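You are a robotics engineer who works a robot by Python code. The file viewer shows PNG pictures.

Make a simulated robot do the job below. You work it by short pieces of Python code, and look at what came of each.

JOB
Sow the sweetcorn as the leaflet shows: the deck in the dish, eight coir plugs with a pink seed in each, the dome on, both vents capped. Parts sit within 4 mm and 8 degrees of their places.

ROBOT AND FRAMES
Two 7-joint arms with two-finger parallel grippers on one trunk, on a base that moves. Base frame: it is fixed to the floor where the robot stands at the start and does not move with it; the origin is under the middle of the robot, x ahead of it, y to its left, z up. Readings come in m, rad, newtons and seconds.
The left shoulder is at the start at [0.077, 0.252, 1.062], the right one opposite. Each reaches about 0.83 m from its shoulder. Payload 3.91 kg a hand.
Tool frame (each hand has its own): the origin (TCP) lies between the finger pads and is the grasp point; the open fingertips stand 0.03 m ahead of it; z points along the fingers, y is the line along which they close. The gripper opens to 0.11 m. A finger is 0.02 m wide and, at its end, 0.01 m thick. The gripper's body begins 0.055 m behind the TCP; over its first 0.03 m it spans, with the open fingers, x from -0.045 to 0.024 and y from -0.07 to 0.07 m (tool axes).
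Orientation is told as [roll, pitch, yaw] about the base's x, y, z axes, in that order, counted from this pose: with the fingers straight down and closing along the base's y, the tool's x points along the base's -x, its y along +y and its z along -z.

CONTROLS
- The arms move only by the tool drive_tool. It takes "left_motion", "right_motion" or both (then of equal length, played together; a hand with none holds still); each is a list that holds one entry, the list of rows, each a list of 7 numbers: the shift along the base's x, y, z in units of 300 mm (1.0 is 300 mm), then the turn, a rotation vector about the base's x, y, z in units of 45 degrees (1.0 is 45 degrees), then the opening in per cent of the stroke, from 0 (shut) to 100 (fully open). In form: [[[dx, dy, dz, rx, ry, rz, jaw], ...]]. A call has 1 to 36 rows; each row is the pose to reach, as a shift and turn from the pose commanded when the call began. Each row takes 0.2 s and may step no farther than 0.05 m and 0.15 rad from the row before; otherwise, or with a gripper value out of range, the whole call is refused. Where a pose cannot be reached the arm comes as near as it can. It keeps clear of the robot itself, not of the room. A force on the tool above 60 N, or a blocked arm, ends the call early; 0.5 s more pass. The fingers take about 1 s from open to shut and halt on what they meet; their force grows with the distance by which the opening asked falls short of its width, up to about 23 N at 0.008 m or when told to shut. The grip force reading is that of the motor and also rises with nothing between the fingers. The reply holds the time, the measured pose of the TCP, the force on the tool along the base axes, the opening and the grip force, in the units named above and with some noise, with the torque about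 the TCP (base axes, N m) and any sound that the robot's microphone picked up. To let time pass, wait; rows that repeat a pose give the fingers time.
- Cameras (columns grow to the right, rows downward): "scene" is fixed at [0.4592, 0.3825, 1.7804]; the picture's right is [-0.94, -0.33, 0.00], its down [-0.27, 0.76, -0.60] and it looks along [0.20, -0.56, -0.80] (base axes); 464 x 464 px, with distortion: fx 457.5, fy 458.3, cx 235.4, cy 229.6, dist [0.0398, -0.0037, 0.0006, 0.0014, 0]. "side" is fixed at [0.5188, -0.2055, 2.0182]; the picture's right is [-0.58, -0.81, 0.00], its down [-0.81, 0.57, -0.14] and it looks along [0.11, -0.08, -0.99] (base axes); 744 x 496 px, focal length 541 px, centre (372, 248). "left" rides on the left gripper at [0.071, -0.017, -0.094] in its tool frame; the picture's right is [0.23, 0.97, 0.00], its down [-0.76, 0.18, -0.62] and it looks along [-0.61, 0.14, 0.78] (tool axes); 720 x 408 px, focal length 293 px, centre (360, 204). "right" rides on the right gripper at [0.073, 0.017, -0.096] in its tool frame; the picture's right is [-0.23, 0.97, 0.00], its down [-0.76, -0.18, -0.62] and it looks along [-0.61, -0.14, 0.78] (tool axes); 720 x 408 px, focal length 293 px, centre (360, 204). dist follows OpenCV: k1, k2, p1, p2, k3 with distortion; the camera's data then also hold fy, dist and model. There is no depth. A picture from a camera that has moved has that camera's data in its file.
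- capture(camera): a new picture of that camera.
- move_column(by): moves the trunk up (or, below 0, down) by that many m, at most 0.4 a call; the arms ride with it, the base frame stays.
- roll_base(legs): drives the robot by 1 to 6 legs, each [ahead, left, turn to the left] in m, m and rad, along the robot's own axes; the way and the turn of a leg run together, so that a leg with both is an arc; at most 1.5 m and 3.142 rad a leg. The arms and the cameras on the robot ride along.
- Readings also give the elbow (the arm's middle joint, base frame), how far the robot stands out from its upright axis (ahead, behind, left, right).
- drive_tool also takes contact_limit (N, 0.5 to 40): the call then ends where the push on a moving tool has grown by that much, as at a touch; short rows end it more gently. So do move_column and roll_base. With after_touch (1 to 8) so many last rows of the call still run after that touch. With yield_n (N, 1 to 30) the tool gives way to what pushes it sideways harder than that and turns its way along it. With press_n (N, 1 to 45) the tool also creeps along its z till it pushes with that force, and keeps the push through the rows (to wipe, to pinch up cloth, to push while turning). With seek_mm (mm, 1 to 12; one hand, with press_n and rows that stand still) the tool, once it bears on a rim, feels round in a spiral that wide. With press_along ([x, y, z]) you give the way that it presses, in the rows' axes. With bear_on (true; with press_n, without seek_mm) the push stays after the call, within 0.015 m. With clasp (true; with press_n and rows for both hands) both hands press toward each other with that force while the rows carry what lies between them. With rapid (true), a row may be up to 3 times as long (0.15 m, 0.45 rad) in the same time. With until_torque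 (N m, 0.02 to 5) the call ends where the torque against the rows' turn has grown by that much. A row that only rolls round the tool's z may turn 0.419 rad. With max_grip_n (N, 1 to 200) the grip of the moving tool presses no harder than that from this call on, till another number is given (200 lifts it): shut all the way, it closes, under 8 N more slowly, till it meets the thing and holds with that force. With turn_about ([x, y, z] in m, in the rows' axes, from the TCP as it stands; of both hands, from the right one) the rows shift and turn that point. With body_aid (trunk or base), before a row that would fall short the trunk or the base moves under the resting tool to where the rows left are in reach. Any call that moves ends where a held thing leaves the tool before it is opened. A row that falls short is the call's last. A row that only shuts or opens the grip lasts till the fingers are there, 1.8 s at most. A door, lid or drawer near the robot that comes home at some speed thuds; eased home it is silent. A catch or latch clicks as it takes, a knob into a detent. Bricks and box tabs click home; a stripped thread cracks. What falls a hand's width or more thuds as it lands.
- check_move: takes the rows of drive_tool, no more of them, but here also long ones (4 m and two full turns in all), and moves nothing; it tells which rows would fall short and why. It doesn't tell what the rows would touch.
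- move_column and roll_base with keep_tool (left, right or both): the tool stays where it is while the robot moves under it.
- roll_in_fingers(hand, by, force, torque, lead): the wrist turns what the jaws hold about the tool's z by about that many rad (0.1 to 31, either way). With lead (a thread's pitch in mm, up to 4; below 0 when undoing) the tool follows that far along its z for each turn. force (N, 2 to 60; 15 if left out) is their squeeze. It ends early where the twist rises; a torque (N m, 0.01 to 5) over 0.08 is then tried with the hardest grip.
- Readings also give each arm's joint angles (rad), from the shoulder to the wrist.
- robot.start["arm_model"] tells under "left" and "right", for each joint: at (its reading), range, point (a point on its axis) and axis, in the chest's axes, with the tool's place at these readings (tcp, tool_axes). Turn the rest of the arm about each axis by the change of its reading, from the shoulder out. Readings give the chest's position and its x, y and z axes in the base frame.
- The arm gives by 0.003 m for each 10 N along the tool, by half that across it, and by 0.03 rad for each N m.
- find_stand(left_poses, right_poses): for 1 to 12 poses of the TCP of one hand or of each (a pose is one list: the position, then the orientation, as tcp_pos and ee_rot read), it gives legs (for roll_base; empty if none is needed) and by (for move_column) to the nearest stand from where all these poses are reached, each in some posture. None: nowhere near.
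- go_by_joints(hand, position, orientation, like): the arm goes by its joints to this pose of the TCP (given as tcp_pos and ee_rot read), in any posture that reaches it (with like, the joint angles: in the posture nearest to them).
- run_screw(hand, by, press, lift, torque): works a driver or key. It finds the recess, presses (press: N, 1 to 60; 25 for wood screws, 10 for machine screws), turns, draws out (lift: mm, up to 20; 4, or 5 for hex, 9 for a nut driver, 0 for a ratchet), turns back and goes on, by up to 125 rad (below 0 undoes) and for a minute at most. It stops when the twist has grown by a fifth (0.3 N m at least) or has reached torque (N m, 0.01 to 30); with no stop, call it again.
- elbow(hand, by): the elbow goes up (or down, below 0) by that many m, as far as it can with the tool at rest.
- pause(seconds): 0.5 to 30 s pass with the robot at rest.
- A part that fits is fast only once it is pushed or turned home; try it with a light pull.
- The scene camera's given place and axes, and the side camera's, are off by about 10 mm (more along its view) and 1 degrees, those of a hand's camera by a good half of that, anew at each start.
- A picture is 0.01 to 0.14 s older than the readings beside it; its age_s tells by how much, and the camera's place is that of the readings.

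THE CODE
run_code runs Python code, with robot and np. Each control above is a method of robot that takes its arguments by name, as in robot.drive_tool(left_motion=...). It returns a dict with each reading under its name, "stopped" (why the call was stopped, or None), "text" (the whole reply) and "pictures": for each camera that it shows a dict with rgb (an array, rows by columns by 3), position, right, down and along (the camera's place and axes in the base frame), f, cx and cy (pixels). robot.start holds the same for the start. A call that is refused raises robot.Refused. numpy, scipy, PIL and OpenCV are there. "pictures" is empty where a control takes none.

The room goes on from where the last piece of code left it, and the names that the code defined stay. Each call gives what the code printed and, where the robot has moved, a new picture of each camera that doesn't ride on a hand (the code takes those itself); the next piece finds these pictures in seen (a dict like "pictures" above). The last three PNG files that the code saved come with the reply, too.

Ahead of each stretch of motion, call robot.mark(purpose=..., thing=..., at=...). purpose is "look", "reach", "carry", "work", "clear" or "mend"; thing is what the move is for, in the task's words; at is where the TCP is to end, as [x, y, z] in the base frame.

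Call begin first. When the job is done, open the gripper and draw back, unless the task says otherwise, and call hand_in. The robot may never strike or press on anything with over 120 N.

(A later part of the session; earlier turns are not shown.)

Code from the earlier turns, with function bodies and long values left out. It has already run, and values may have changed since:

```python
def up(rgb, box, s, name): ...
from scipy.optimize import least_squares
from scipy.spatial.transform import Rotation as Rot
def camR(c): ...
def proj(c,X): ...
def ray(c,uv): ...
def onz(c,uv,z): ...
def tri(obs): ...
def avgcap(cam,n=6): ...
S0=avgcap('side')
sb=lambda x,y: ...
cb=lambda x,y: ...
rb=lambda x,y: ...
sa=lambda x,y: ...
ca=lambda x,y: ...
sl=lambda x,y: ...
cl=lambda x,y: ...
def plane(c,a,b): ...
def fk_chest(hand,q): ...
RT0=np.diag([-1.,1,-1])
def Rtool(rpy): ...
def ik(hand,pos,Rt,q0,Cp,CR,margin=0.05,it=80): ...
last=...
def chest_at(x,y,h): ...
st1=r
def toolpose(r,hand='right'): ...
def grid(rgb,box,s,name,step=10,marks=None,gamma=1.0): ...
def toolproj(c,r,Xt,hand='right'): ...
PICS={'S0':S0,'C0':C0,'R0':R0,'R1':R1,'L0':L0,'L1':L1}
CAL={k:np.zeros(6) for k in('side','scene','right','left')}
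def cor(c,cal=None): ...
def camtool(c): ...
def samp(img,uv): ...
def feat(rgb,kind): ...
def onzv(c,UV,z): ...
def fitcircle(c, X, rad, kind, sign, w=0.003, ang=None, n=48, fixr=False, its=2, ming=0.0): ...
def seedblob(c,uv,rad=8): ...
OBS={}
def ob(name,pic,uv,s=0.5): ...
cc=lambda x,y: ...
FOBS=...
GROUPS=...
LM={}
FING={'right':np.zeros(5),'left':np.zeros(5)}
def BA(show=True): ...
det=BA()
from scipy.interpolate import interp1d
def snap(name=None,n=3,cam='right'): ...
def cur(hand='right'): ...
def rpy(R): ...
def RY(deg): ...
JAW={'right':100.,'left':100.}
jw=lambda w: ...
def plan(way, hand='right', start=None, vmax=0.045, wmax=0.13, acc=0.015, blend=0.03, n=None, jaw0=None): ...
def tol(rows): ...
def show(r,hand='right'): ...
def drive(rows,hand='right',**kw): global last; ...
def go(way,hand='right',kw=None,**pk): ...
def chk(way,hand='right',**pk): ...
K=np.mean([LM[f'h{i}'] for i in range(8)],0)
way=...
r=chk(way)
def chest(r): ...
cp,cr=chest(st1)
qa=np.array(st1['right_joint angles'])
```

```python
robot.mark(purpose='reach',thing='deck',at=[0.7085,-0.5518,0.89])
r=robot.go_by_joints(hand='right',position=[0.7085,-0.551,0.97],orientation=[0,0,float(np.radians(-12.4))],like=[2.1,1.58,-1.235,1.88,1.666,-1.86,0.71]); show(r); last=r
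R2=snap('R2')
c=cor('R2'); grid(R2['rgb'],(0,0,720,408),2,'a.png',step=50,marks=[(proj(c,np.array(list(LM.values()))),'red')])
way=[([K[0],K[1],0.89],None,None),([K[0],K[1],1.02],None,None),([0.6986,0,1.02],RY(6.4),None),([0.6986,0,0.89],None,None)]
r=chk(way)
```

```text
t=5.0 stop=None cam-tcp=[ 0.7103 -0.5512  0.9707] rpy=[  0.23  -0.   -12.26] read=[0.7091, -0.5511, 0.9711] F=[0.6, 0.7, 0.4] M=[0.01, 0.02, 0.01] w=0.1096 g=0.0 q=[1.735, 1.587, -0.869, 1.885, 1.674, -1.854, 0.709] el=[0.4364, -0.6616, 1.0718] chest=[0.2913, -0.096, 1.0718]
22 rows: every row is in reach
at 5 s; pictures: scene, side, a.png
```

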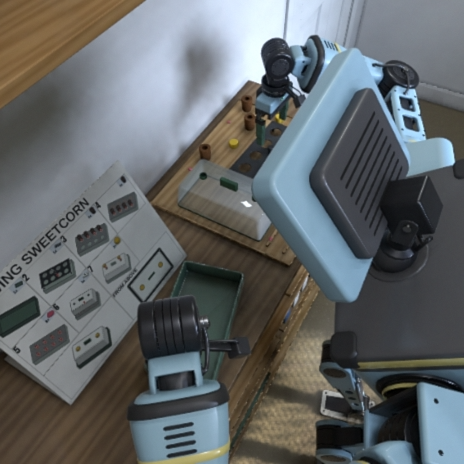

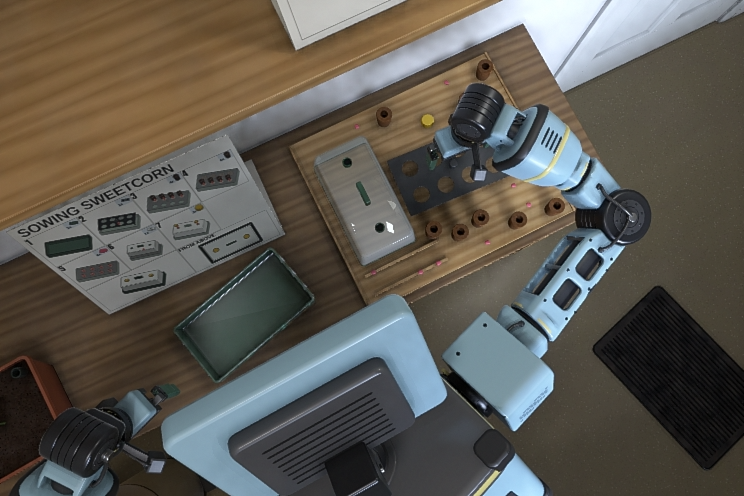

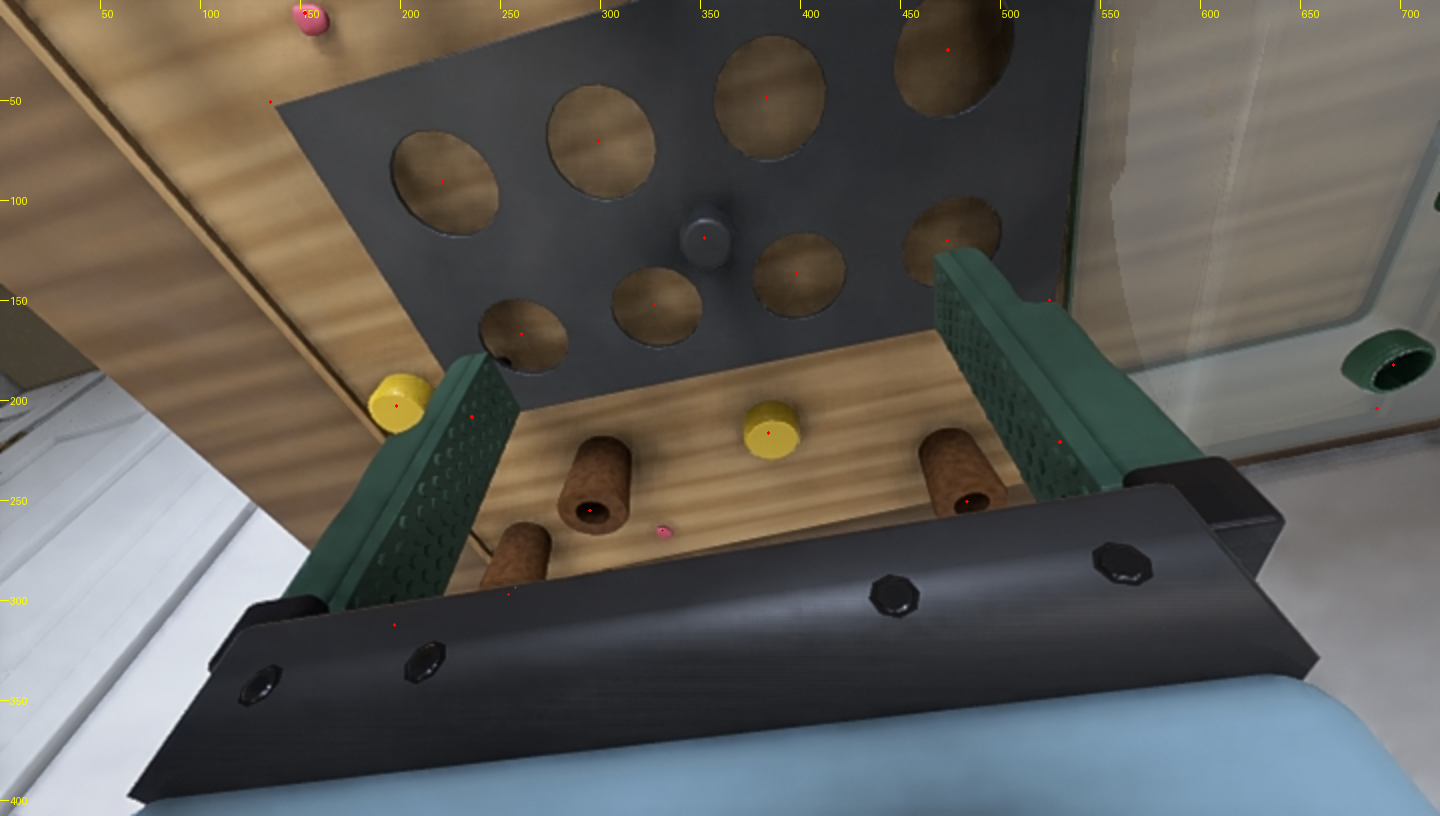

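```python
def measure(pic,names,add=True,verbose=True):
    c=cor(pic); out={}; mk=[]
    for k in names:
        X=LM[k]
        if k[0]=='h': f=fitcircle(c,X,0.018,'rb',-1,w=0.004); s=.15
        elif k[0]=='p': f=fitcircle(c,X,0.0075,'loglum',1,w=0.004,ming=0.5); s=.4
        elif k[0]=='s': uv=seedblob(c,proj(c,X)[0],14); f=dict(X=onz(c,uv,X[2]),uv=uv,E=uv,r=0,mad=0,n=0); s=.4
        if add: ob(k,pic,f['uv'],s)
        out[k]=f; mk+=[(f['E'],'lime'),(f['uv'],'red')]
        if verbose: print(k,f['X'],'d(mm)',((f['X']-X)*1000).round(1)[:2],'r',round(f['r']*1000,2),'mad',round(f['mad']*1000,2),f['n'])
    return out,mk
o,mk=measure('R2',['h0','h1','h2','h3','h4','h5','h6','p2','s2','s3'])
o,mk1=measure('R1',['p1','p2'])
o,mk0=measure('R0',['p4','p5','p6','p7'])
ob('dk3','R2',(137,53),.5)
grid(R2['rgb'],(230,80,520,290),5,'a.png',step=20,marks=mk,gamma=0.7)
grid(R2['rgb'],(120,0,240,240),5,'b.png',step=20,marks=mk,gamma=0.7)
```

```text
h0 [ 0.6601 -0.6295  0.8529] d(mm) [1.4 0.2] r 17.86 mad 0.12 48
h1 [ 0.6725 -0.5728  0.8528] d(mm) [1.5 0.5] r 18.08 mad 0.1 48
h2 [ 0.6848 -0.516   0.8528] d(mm) [1.4 0.6] r 18.13 mad 0.09 48
h3 [ 0.6974 -0.4593  0.8528] d(mm) [1.4 0.9] r 17.95 mad 0.12 36
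h4 [ 0.7229 -0.6433  0.8528] d(mm) [1.9 0.1] r 17.67 mad 0.23 48
h5 [ 0.7353 -0.5865  0.8528] d(mm) [1.9 0.4] r 17.86 mad 0.17 48
h6 [ 0.7477 -0.5297  0.8528] d(mm) [1.8 0.6] r 17.85 mad 0.15 48
p2 [ 0.8145 -0.6664  0.8683] d(mm) [2.3 0.1] r 8.19 mad 0.12 38
s2 [ 0.8834 -0.6669  0.8286] d(mm) [2.2 0. ] r 0 mad 0 0
s3 [ 0.5999 -0.6454  0.8287] d(mm) [1.8 0.4] r 0 mad 0 0
p1 [ 0.8895 -0.4959  0.8684] d(mm) [0.5 0.8] r 8.0 mad 0.18 47
p2 [ 0.8124 -0.6663  0.8683] d(mm) [0.2 0.2] r 8.05 mad 0.18 36
p4 [ 0.6183 -0.4345  0.8683] d(mm) [1.3 0.3] r 8.08 mad 0.26 47
p5 [ 0.581  -0.4778  0.8683] d(mm) [1.5 1.2] r 7.98 mad 0.19 42
p6 [ 0.5804 -0.5325  0.8683] d(mm) [1.3 0.3] r 8.19 mad 0.17 47
p7 [ 0.5302 -0.5967  0.8684] d(mm) [ 1.2 -0.4] r 8.11 mad 0.21 38
at 5 s; pictures: a.png, b.png
```

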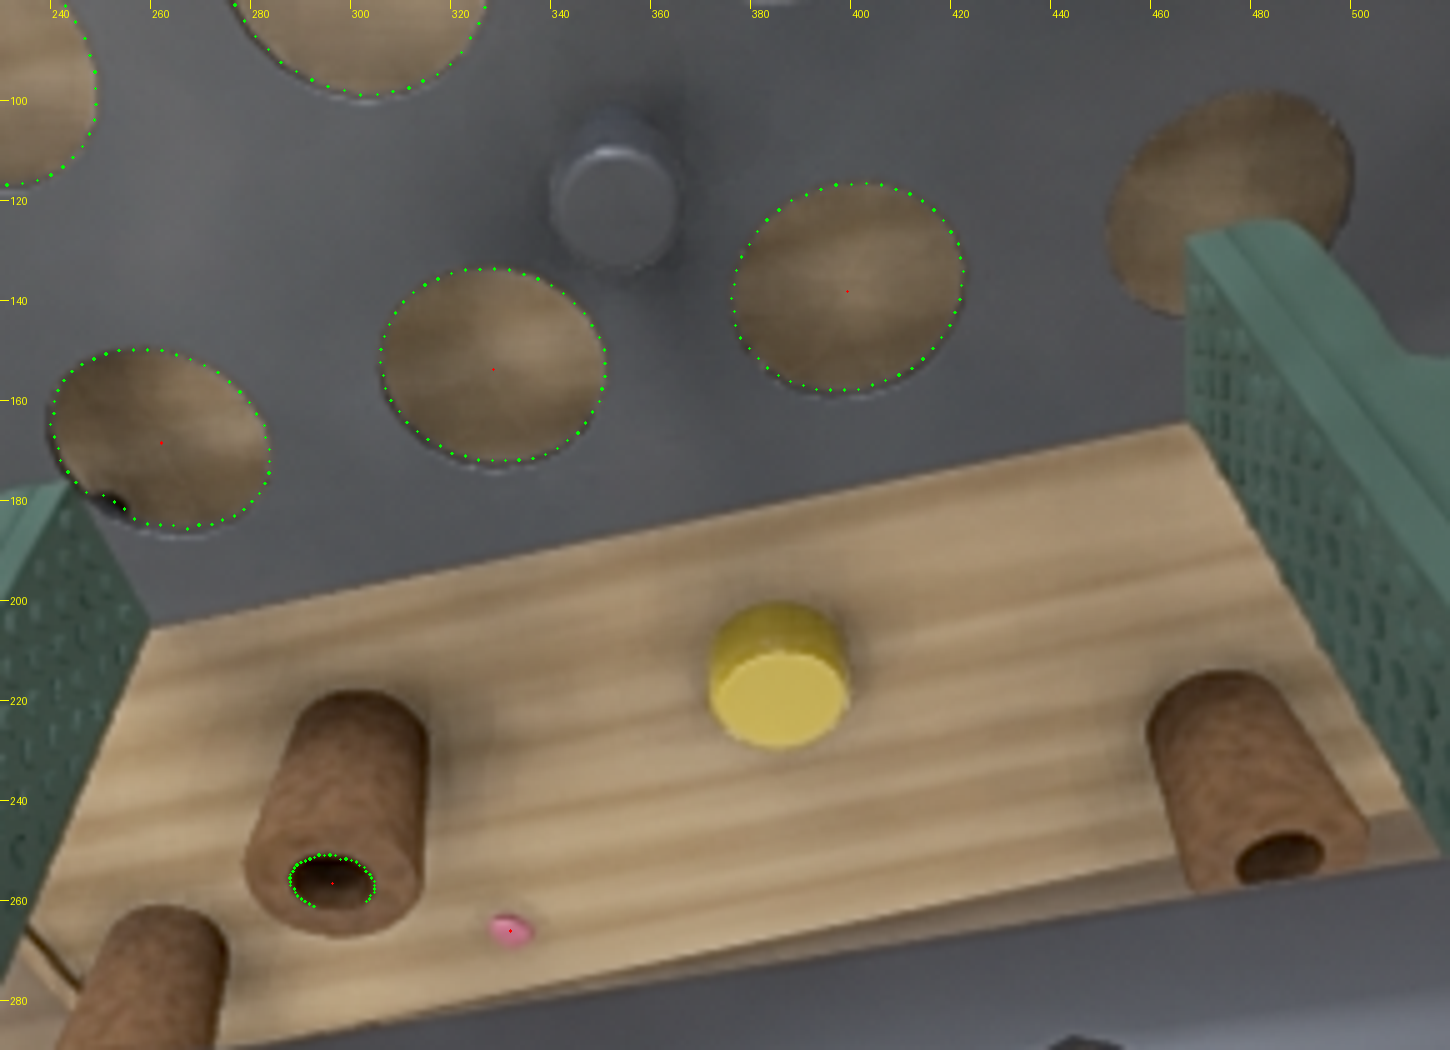

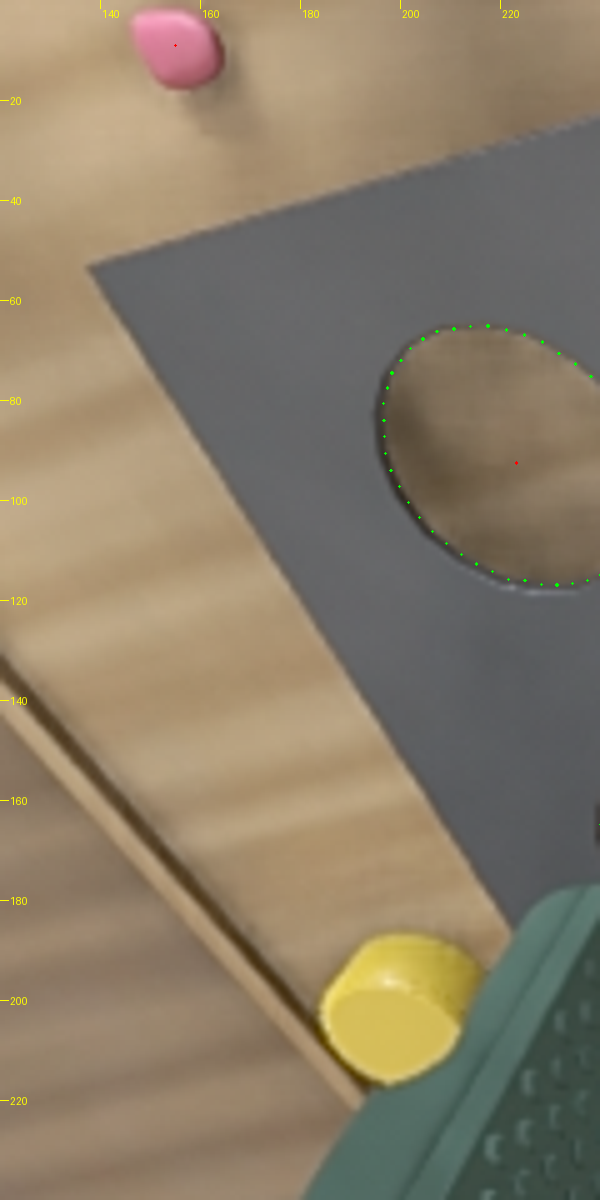

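```python
ob('knob','R2',(352.8,121.2),.4); ob('c1','R2',(385.8,219.9),.4); ob('c2','R2',(198.4,207.2),.6)
POFF={}
def cor(c,cal=None,off=None):
    if isinstance(c,str):
        if off is None: off=POFF.get(c)
        c=PICS[c]
    d=(CAL if cal is None else cal)[c['cam']]; R=camR(c); o=dict(c)
    pos=np.array(c['position'])+R.T@d[:3]
    R2_=Rot.from_rotvec(d[3:]).as_matrix()@R
    if off is not None and off is not False: pos=pos+off[:3]; R2_=R2_@Rot.from_rotvec(off[3:]).as_matrix().T
    o['position']=pos; o['right'],o['down'],o['along']=R2_; return o
PSIG=np.array([.001,.001,.0005,.0015,.0015,.0015])
def BA(show=True):
    names=[k for k in OBS if len(OBS[k])>=2]
    for k in names:
        if k not in LM: LM[k]=tri([(cor(p),uv) for p,(uv,s) in OBS[k].items()])[0]
    cams=list(CAL); bypic={}
    for i,k in enumerate(names):
        for p,(uv,s) in OBS[k].items(): bypic.setdefault(p,[]).append((i,uv,s))
    bypic={p:(np.array([a for a,b,c in v]),np.array([b for a,b,c in v]),np.array([c for a,b,c in v])) for p,v in bypic.items()}
    hp=[p for p in bypic if PICS[p]['cam'] in('left','right')]; o0=34+6*len(hp)
    tp={p:camtool(p) for p in set(f[0] for f in FOBS)}
    def res(x,detail=False):
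        cal={c:x[6*i:6*i+6] for i,c in enumerate(cams)}; fg={'right':x[24:29],'left':x[29:34]}; X=x[o0:].reshape(-1,3); out=[]; det={}
        off={p:x[34+6*i:40+6*i] for i,p in enumerate(hp)}
        for p,(idx,uv,s) in bypic.items():
            e=proj(cor(p,cal,off.get(p,False)),X[idx])-uv; out.append((e/s[:,None]).ravel())
            if detail: det[p]=[(names[i],np.round(a,1).tolist()) for i,a in zip(idx,e)]
        cf={p:cor(p,cal,False) for p in tp}
        for p,Xt,uv in FOBS:
            f=fg[PICS[p]['cam']]; Xt=np.array(Xt)+f[:3]+np.array([np.sign(Xt[0])*f[3],np.sign(Xt[1])*f[4],0])
            e=proj(cf[p],tp[p][1]@Xt+tp[p][0])[0]-uv; out.append(e/0.5)
            if detail: det.setdefault('F'+p,[]).append(np.round(e,1).tolist())
        for c in cams: out.append(cal[c]/(np.array([.008,.008,.012,.012,.012,.012]) if c in('side','scene') else np.array([.004,.004,.005,.007,.007,.007])))
        for h in fg: out.append(fg[h]/np.array([.0007,.0005,.002,.001,.0007]))
        for p in hp: out.append(off[p]/PSIG)
        for g,ms in GROUPS.items():
            z=np.array([X[names.index(m),2] for m in ms if m in names])
            if len(z)>1: out.append((z-z.mean())/0.0003)
        return det if detail else np.concatenate(out)
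    x0=np.r_[np.concatenate([CAL[c] for c in cams]),FING['right'],FING['left'],np.concatenate([POFF.get(p,np.zeros(6)) for p in hp]),np.concatenate([LM[k] for k in names])]
    s=least_squares(res,x0,loss='soft_l1',f_scale=2.0,x_scale=0.001,max_nfev=25)
    for i,c in enumerate(cams): CAL[c]=s.x[6*i:6*i+6].copy()
    FING['right']=s.x[24:29].copy(); FING['left']=s.x[29:34].copy()
    for i,p in enumerate(hp): POFF[p]=s.x[34+6*i:40+6*i].copy()
    for i,k in enumerate(names): LM[k]=s.x[o0+3*i:o0+3+3*i].copy()
    sd=np.sqrt(np.diag(np.linalg.pinv(s.jac.T@s.jac)))
    print('cost',s.cost,len(s.fun))
    for i,c in enumerate(cams): print(c,(CAL[c]*1000).round(1),'+-',np.round(sd[6*i:6*i+6]*1000,1))
    print('finger',(FING['right']*1000).round(2))
    for p in hp: print(p,(POFF[p]*1000).round(1))
    if show:
        for i,k in enumerate(names):
            if show is True or k in show: print(k,LM[k],np.round(sd[o0+3*i:o0+3+3*i]*1000,1))
    return res(s.x,True)
det=BA(['knob','h0','h7','p1','p2','p3','s1','s2','s3','dk1','dk3','c1','dFL','dBR'])
for k in('R0','R1','R2','FR1'): print(k,det[k])
c=cor('R2',off=False); p,R=camtool('R2')
X=onz(c,(352.8,121.2),LM['knob'][2]-POFF['R2'][2]); print('knob in this reading',X,'tool',R.T@(X-p))
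```

```text
cost 47.20723607775865 379
side [ 5.3 -4.2  6.3 -7.9  8.   5.6] +- [5.  4.8 2.8 4.1 4.1 2. ]
scene [-1.8  2.3 -8.3 -1.8 16.1  8.9] +- [3.6 3.6 3.3 2.9 2.9 2.2]
right [ 2.5 -2.4 -0.7 -6.6 -3.1 -7.6] +- [0.7 1.2 1.9 2.8 2.8 1.8]
left [ -1.5   1.7 -11.5  -0.7   5.4   5.5] +- [1.  1.5 2.1 4.7 4.5 2.5]
finger [ 0.1   0.1   0.14 -0.25  0.19]
R1 [ 0.4  0.5  0.4 -0.3 -0.7  0.5]
R2 [-0.2 -0.4 -0.6  0.5  0.9 -0.1]
R0 [-0.7  0.6  0.1  0.4 -0.1  0. ]
L1 [ 0.7 -0.7  0.1 -0.7 -0.6 -0.2]
L0 [-0.2  0.  -0.1 -0.   0.3  0.5]
s1 [ 0.916  -0.4379  0.8274] [1.7 1.2 2.3]
s2 [ 0.8837 -0.6682  0.8274] [1.8 1.4 2.3]
s3 [ 0.5994 -0.6468  0.8274] [1.3 1.2 2.3]
p1 [ 0.8911 -0.4966  0.8684] [1.7 1.2 2.2]
p2 [ 0.814  -0.667   0.8683] [1.6 1.3 2.2]
p3 [ 0.8526 -0.7478  0.8683] [1.9 1.9 2.2]
c1 [ 0.8319 -0.5761  0.8395] [1.8 1.2 2.6]
knob [ 0.7103 -0.5527  0.8757] [1.5 1.  2.9]
dk1 [ 0.8023 -0.4421  0.8542] [1.6 1.1 2.4]
dk3 [ 0.6161 -0.6619  0.8541] [1.3 1.2 2.3]
h0 [ 0.66   -0.6303  0.8525] [1.3 1.1 2.2]
h7 [ 0.76   -0.4739  0.8524] [1.4 1.  2.2]
dFL [0.6137 0.1239 0.8627] [1.5 1.2 2.7]
dBR [ 0.7858 -0.123   0.8626] [1.9 1.6 2.7]
R0 [('s3', [0.1, -0.0]), ('s5', [0.1, -0.1]), ('s6', [0.1, -0.1]), ('p4', [-0.0, 0.2]), ('p5', [0.0, 0.1]), ('p6', [-0.0, 0.0]), ('p7', [0.1, -0.2]), ('p8', [-0.3, 0.1]), ('dk3', [-0.8, 0.8]), ('tr4', [0.0, 0.1]), ('s4', [0.1, -0.1])]
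R1 [('s1', [0.1, -0.1]), ('s2', [-0.0, -0.1]), ('p1', [-0.2, 0.1]), ('p2', [-0.0, -0.1]), ('c1', [-0.2, 1.3]), ('c2', [-0.3, 1.4]), ('knob', [-0.4, -0.3]), ('dk1', [-0.1, -0.1]), ('dk2', [0.2, -0.3]), ('dk3', [0.1, 0.1]), ('v2', [0.0, 0.1]), ('tabBR', [-0.1, -0.3]), ('h0', [-0.0, -0.0]), ('h1', [0.0, 0.0]), ('h2', [0.0, -0.0]), ('h3', [0.0, -0.0]), ('h4', [-0.0, 0.0]), ('h5', [0.0, 0.0]), ('h6', [0.0, -0.0]), ('h7', [0.0, -0.0])]
R2 [('s2', [0.1, 0.1]), ('s3', [-0.2, 0.0]), ('p2', [0.0, 0.2]), ('c1', [0.1, -0.4]), ('c2', [0.3, -1.2]), ('knob', [0.3, -0.1]), ('dk3', [0.1, -0.0]), ('h0', [0.0, 0.0]), ('h1', [-0.0, 0.0]), ('h2', [0.0, 0.0]), ('h3', [-0.0, 0.0]), ('h4', [0.0, -0.0]), ('h5', [-0.0, -0.0]), ('h6', [-0.0, 0.0])]
FR1 [[-0.1, -0.4], [0.1, 0.2], [0.1, 0.4], [-0.1, -0.1]]
knob in this reading [ 0.7108 -0.5526  0.8763] tool [-0.0007 -0.0016  0.0945]
at 5 s; pictures: none, as the robot has not moved
```

```python
rl=plan([([0.485,0.345,1.085],RY(-15),100)],'left',vmax=0.04,acc=0.012)
rr=plan([([0.7107,-0.5523,0.925],RY(-12.35),jw(0.05)),([0.7107,-0.5523,0.891],RY(-12.35),jw(0.034))],'right',n=len(rl),acc=0.012,blend=0.01)
print(len(rl)); print(np.array(rr)[:,[0,1,2,6]]*[300,300,300,1])
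ck=robot.check_move(left_motion=tol(rl),right_motion=tol(rr)); print(ck['text'])
assert 'every row' in ck['text']
robot.mark(purpose='reach',thing='deck',at=[0.7107,-0.5523,0.891])
last=r=robot.drive_tool(left_motion=tol(rl),right_motion=tol(rr)); JAW['right']=rr[-1][6]; show(r); print(r['left_tcp_pos'])
R3=snap('R3'); c=cor('R3'); grid(R3['rgb'],(0,0,720,408),2,'a.png',step=50,marks=[(proj(c,np.array(list(LM.values()))),'red')],gamma=0.8)
grid(R3['rgb'],(270,110,460,260),7,'b.png',gamma=0.7)
```

```text
8
[[  0.037   -0.1016  -4.3927  94.7615]
 [  0.1111  -0.3049 -13.1782  84.2846]
 [  0.2222  -0.6099 -26.3563  68.5692]
 [  0.3505  -0.962  -42.8297  49.8864]
 [  0.3856  -1.0584 -58.6477  39.9322]
 [  0.3856  -1.0584 -70.0722  35.0447]
 [  0.3856  -1.0584 -77.1027  32.037 ]
 [  0.3856  -1.0584 -79.7392  30.9091]]
left hand would fall short: row 7, 8 (row 7: joint 1, 6 at its end (1 is at the shoulder); short by 0.016 m and 0.035 rad; another posture of the arm reaches the last pose; with body_aid the robot looks for a place from which the rows are in reach)
Traceback (most recent call last):
  File "code19", line 5, in <module>
    assert 'every row' in ck['text']
           ^^^^^^^^^^^^^^^^^^^^^^^^^
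AssertionError
at 5 s; pictures: scene, side
```

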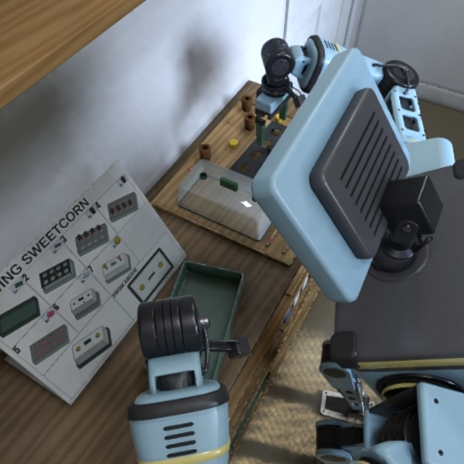

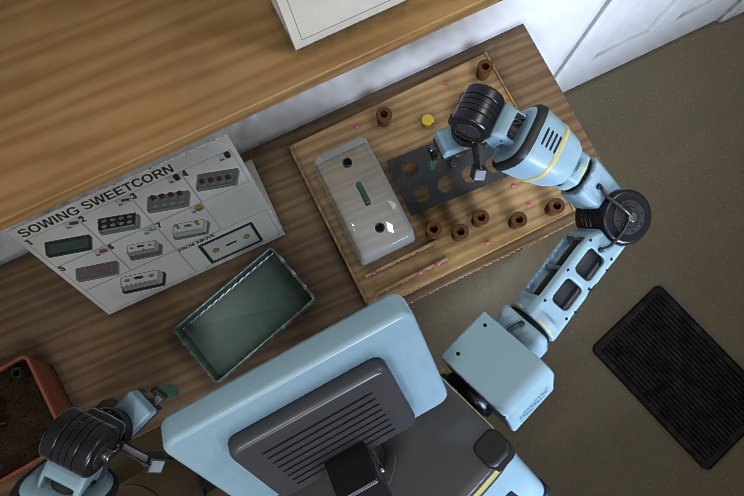

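```python
rl=plan([([0.50,0.34,1.01],RY(-5),100)],'left',vmax=0.04,acc=0.012)
rr=plan([([0.7107,-0.5523,0.925],RY(-12.35),jw(0.05)),([0.7107,-0.5523,0.891],RY(-12.35),jw(0.034))],'right',n=len(rl),acc=0.012,blend=0.01)
ck=robot.check_move(left_motion=tol(rl),right_motion=tol(rr)); print(ck['text'])
assert 'every row' in ck['text']
robot.mark(purpose='reach',thing='deck',at=[0.7107,-0.5523,0.891])
last=r=robot.drive_tool(left_motion=tol(rl),right_motion=tol(rr)); JAW['right']=rr[-1][6]; show(r); print(r['left_tcp_pos'])
R3=snap('R3'); c=cor('R3'); grid(R3['rgb'],(0,0,720,408),2,'a.png',step=50,marks=[(proj(c,np.array(list(LM.values()))),'red')],gamma=0.8)
grid(R3['rgb'],(270,110,460,260),7,'b.png',gamma=0.7)
```

```text
every row is in reach
t=8.0 stop=None cam-tcp=[ 0.7095 -0.5522  0.9112] rpy=[ -2.37  -0.36 -12.53] read=[0.7076, -0.5505, 0.9119] F=[-2.8, -0.2, 47.0] M=[-0.98, 0.55, 0.05] w=0.0341 g=0.6 q=[1.621, 1.618, -0.955, 1.929, 1.595, -1.679, 0.716] el=[0.4253, -0.6657, 1.0678] chest=[0.2881, -0.0936, 1.07]
   >> left joints allow a turn about the tool's z of: [0.349, -5.585]
   >> right joints allow a turn about the tool's z of: [2.269, -3.665]
[0.5021, 0.3393, 1.0119]
at 8 s; pictures: scene, side, a.png, b.png
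```

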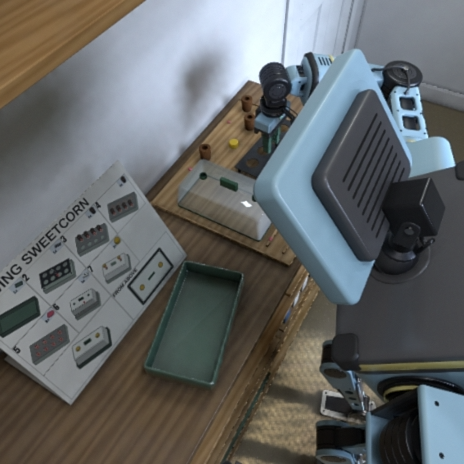

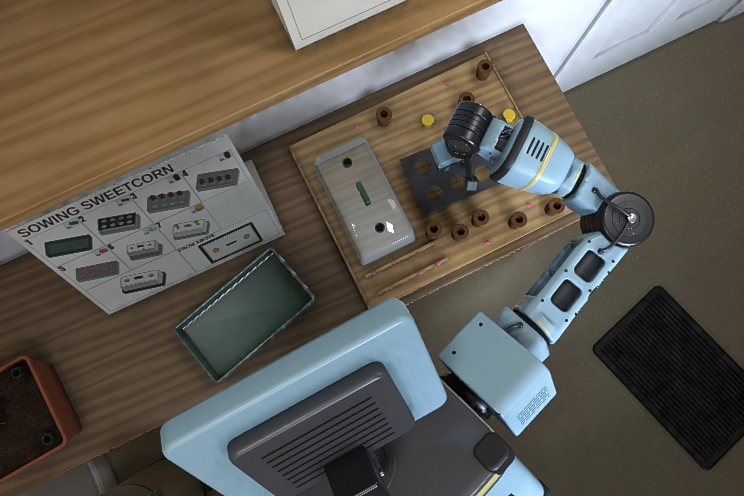

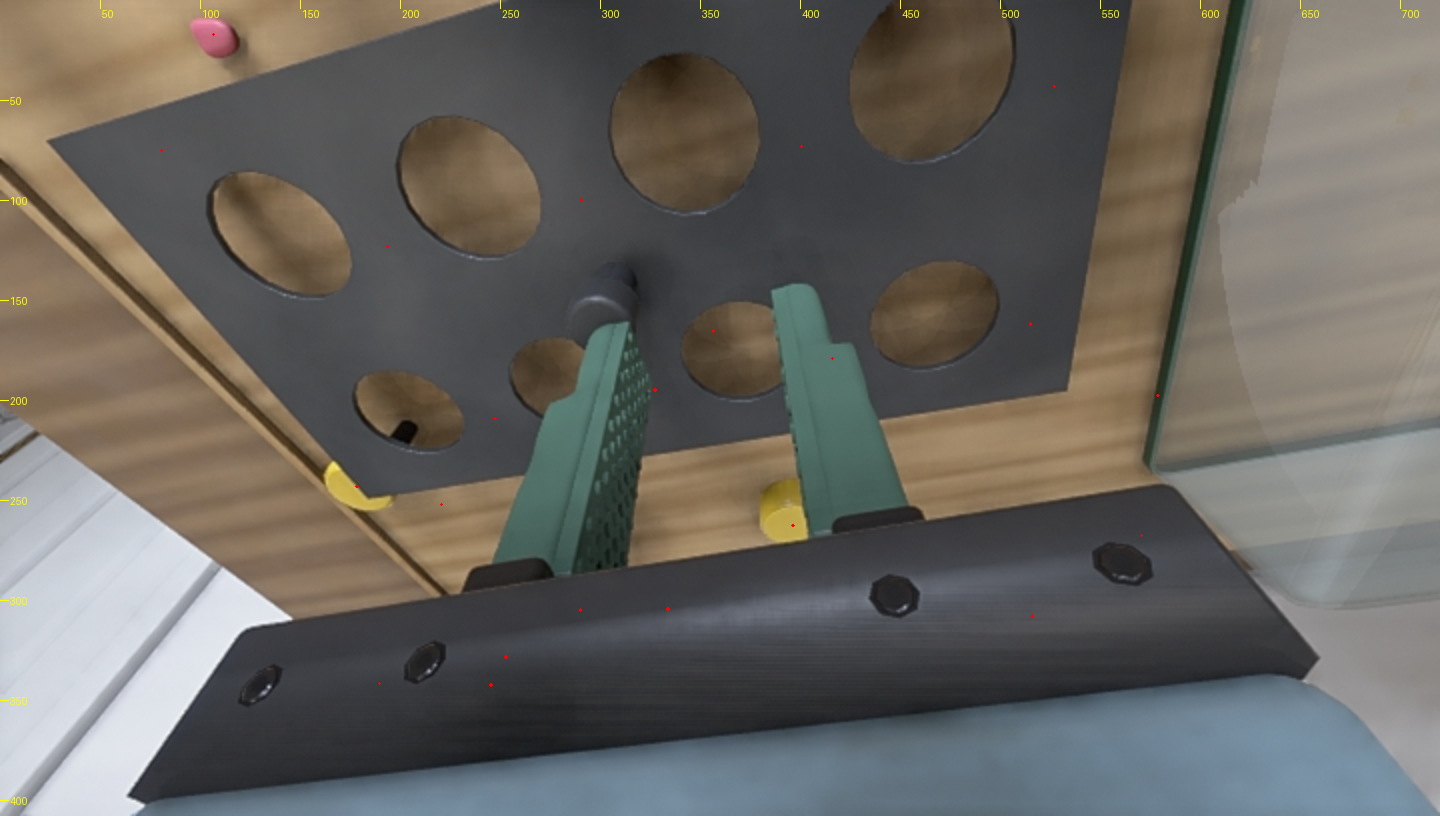

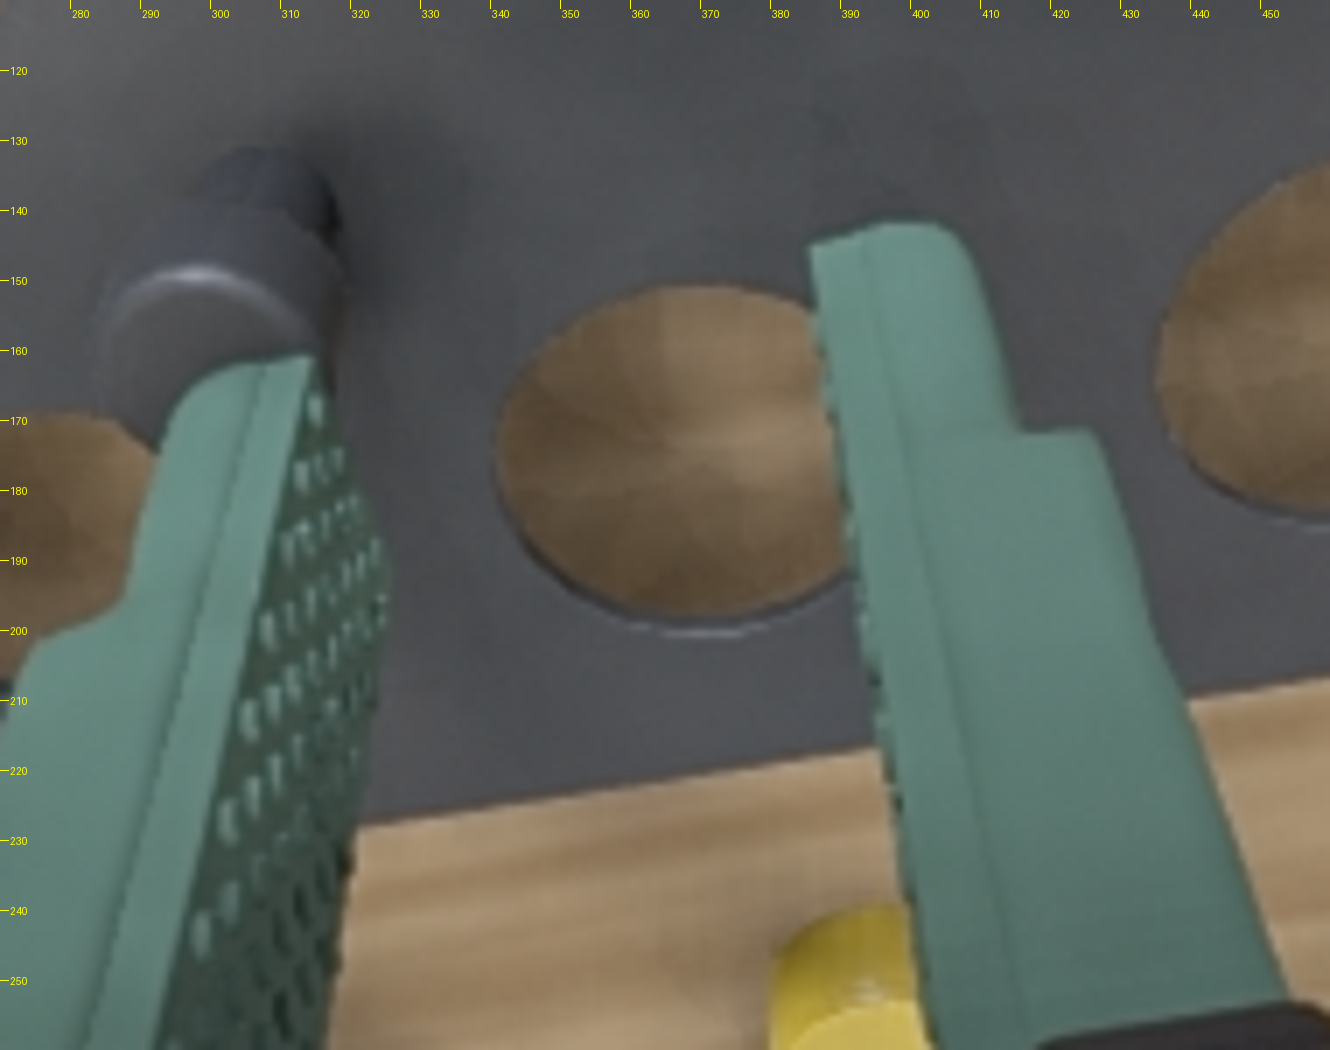

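```python
robot.mark(purpose='mend',thing='deck',at=[0.7107,-0.5523,0.926])
rows=[[0,0,z/0.3,0,0,0,JAW['right']] for z in (0.008,0.018,0.028,0.035)]
r=drive(rows)
R4=snap('R4'); c=cor('R4'); grid(R4['rgb'],(0,0,720,408),2,'a.png',step=50,marks=[(proj(c,np.array(list(LM.values()))),'red')],gamma=0.8)
print(r['text'])
```

```text
t=9.1 stop=None cam-tcp=[ 0.7087 -0.5523  0.9225] rpy=[ -0.16   0.12 -12.39] read=[0.7074, -0.5515, 0.9239] F=[0.5, -0.7, 0.1] M=[0.0, -0.01, 0.03] w=0.0342 g=0.1 q=[1.637, 1.623, -0.925, 1.918, 1.644, -1.705, 0.703] el=[0.4241, -0.6672, 1.0706] chest=[0.2907, -0.0967, 1.0705]
   >> right joints allow a turn about the tool's z of: [2.269, -3.665]
clock: 9.1
left_tcp_pos: [0.5053, 0.3388, 1.0137]
left_ee_rot: [0.0, -0.006, -0.088]
left_ft_force: [0.3, 0.2, -0.8]
left_moment: [0.01, 0.01, 0.02]
left_width: 0.11
left_grip_force: 0.1
left_joint angles: [2.361, 1.464, -1.297, 2.232, -1.23, 1.937, -2.576]
left_elbow: [0.2621, 0.4877, 1.0843]
right_tcp_pos: [0.7074, -0.5515, 0.9239]
right_ee_rot: [-0.003, 0.001, -0.217]
right_ft_force: [0.5, -0.7, 0.1]
right_moment: [0.0, -0.01, 0.03]
right_width: 0.0342
right_grip_force: 0.1
right_joint angles: [1.637, 1.623, -0.925, 1.918, 1.644, -1.705, 0.703]
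right_elbow: [0.4241, -0.6672, 1.0706]
right joints allow a turn about the tool's z of: [2.269, -3.665]
trunk travel left (down, up): [-0.323, 0.191]
robot x, y, heading: [0.2314, -0.1098, 0.18]
stands out: [0.438, 0.312, 0.649, 0.647]
chest position: [0.2907, -0.0967, 1.0705]
chest axes: [[0.8309, 0.1513, -0.5354], [-0.1792, 0.9838, 0.0], [0.5267, 0.096, 0.8446]]
at 9 s; pictures: scene, side, a.png
```

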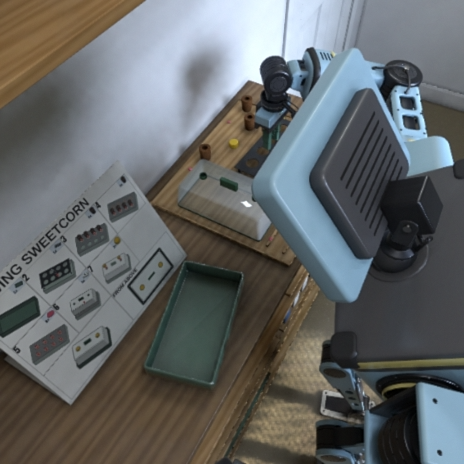

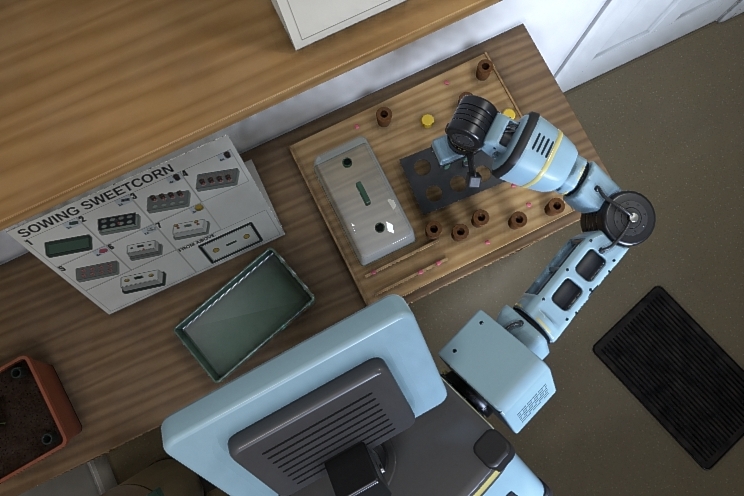

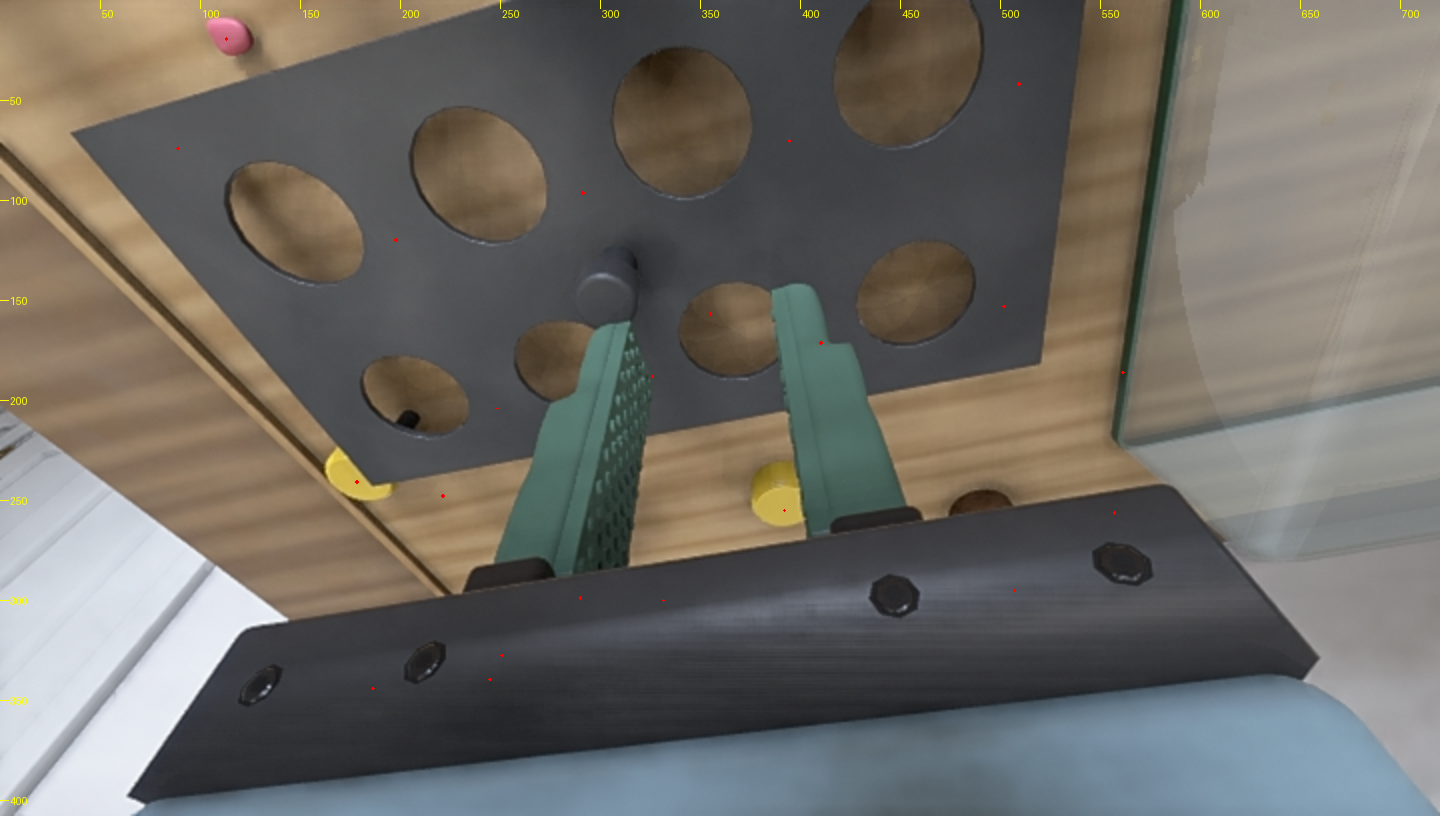

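```python
HOLE=np.array([[sx*0.032,y,0] for sx in(-1,1) for y in(-0.087,-0.029,0.029,0.087)])
def Rz(a): return Rot.from_euler('z',a).as_matrix()
def deckfit(c,centre,yaw,idx,z,kind='rb',sign=-1,w=0.005,verbose=True,rad=0.018,**kw):
    Xs=[];mk=[]
    for i in idx:
        X=np.r_[(np.array(centre)[:2]+(Rz(yaw)@HOLE[i])[:2]),z]; f=fitcircle(c,X,rad,kind,sign,w=w,its=3,**kw); Xs.append(f['X']); mk+=[(f['E'],'lime'),(f['uv'],'red')]
        if verbose: print(i,f['X'],round(f['r']*1000,2),round(f['mad']*1000,2),f['n'])
    Xs=np.array(Xs)
    def res(p): return ((p[3]*HOLE[idx]@Rz(p[2]).T)[:,:2]+p[:2]-Xs[:,:2]).ravel()
    s=least_squares(res,[centre[0],centre[1],yaw,1.0],loss='soft_l1',f_scale=0.0003); print('deck',s.x[:2],'yaw',np.degrees(s.x[2]).round(2),'scale',s.x[3].round(4),'res',(np.abs(s.fun).max()*1000).round(2))
    return s.x,Xs,mk
c=cor('R4'); g=onz(c,(303.5,149.5),0.877); print(g)
x4,Xs4,mk=deckfit(c,g,np.radians(-12),[0,1,2,3,4,7],0.8525,w=0.007)
for i,X in zip([0,1,2,3,4,7],Xs4): ob(f'g{i}','R4',proj(c,X)[0],.15)
c3=cor('R3'); x3,Xs3,mk=deckfit(c3,x4[:2],x4[2],[0,1,2,3,4,7],0.8525,w=0.007)
measure('R4',['s3']); measure('R3',['s3'],add=False)
S1=snap('S1',4,'side'); C1=snap('C1',4,'scene')
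d=np.abs(S1['rgb']-S0['rgb']).mean(2); grid(np.repeat(d[...,None]*5,3,2),(280,30,620,320),3.5,'a.png',step=0)
grid(S1['rgb'],(280,30,620,320),3.5,'b.png',step=0)
```

```text
[ 0.6937 -0.575   0.877 ]
0 [ 0.6446 -0.6522  0.8525] 17.36 0.17 48
1 [ 0.6569 -0.5964  0.8525] 17.63 0.09 48
2 [ 0.6694 -0.5406  0.8525] 17.77 0.11 48
3 [ 0.6818 -0.4849  0.8525] 17.71 0.11 38
4 [ 0.7061 -0.6661  0.8525] 17.19 0.18 48
7 [ 0.7435 -0.4985  0.8525] 17.5 0.19 48
deck [ 0.694  -0.5754] yaw -12.56 scale 0.9861 res 0.12
0 [ 0.6455 -0.6549  0.8525] 17.49 0.22 48
1 [ 0.6581 -0.5983  0.8525] 17.78 0.12 48
2 [ 0.6706 -0.5417  0.8525] 17.95 0.11 48
3 [ 0.6832 -0.4854  0.8525] 17.89 0.11 38
4 [ 0.708  -0.6689  0.8525] 17.34 0.29 48
7 [ 0.7454 -0.4993  0.8525] 17.59 0.25 48
deck [ 0.6955 -0.577 ] yaw -12.5 scale 0.9979 res 0.2
s3 [ 0.5989 -0.6454  0.8274] d(mm) [-0.5  1.4] r 0 mad 0 0
s3 [ 0.5995 -0.6471  0.8274] d(mm) [ 0.  -0.4] r 0 mad 0 0
at 9 s; pictures: a.png, b.png
```

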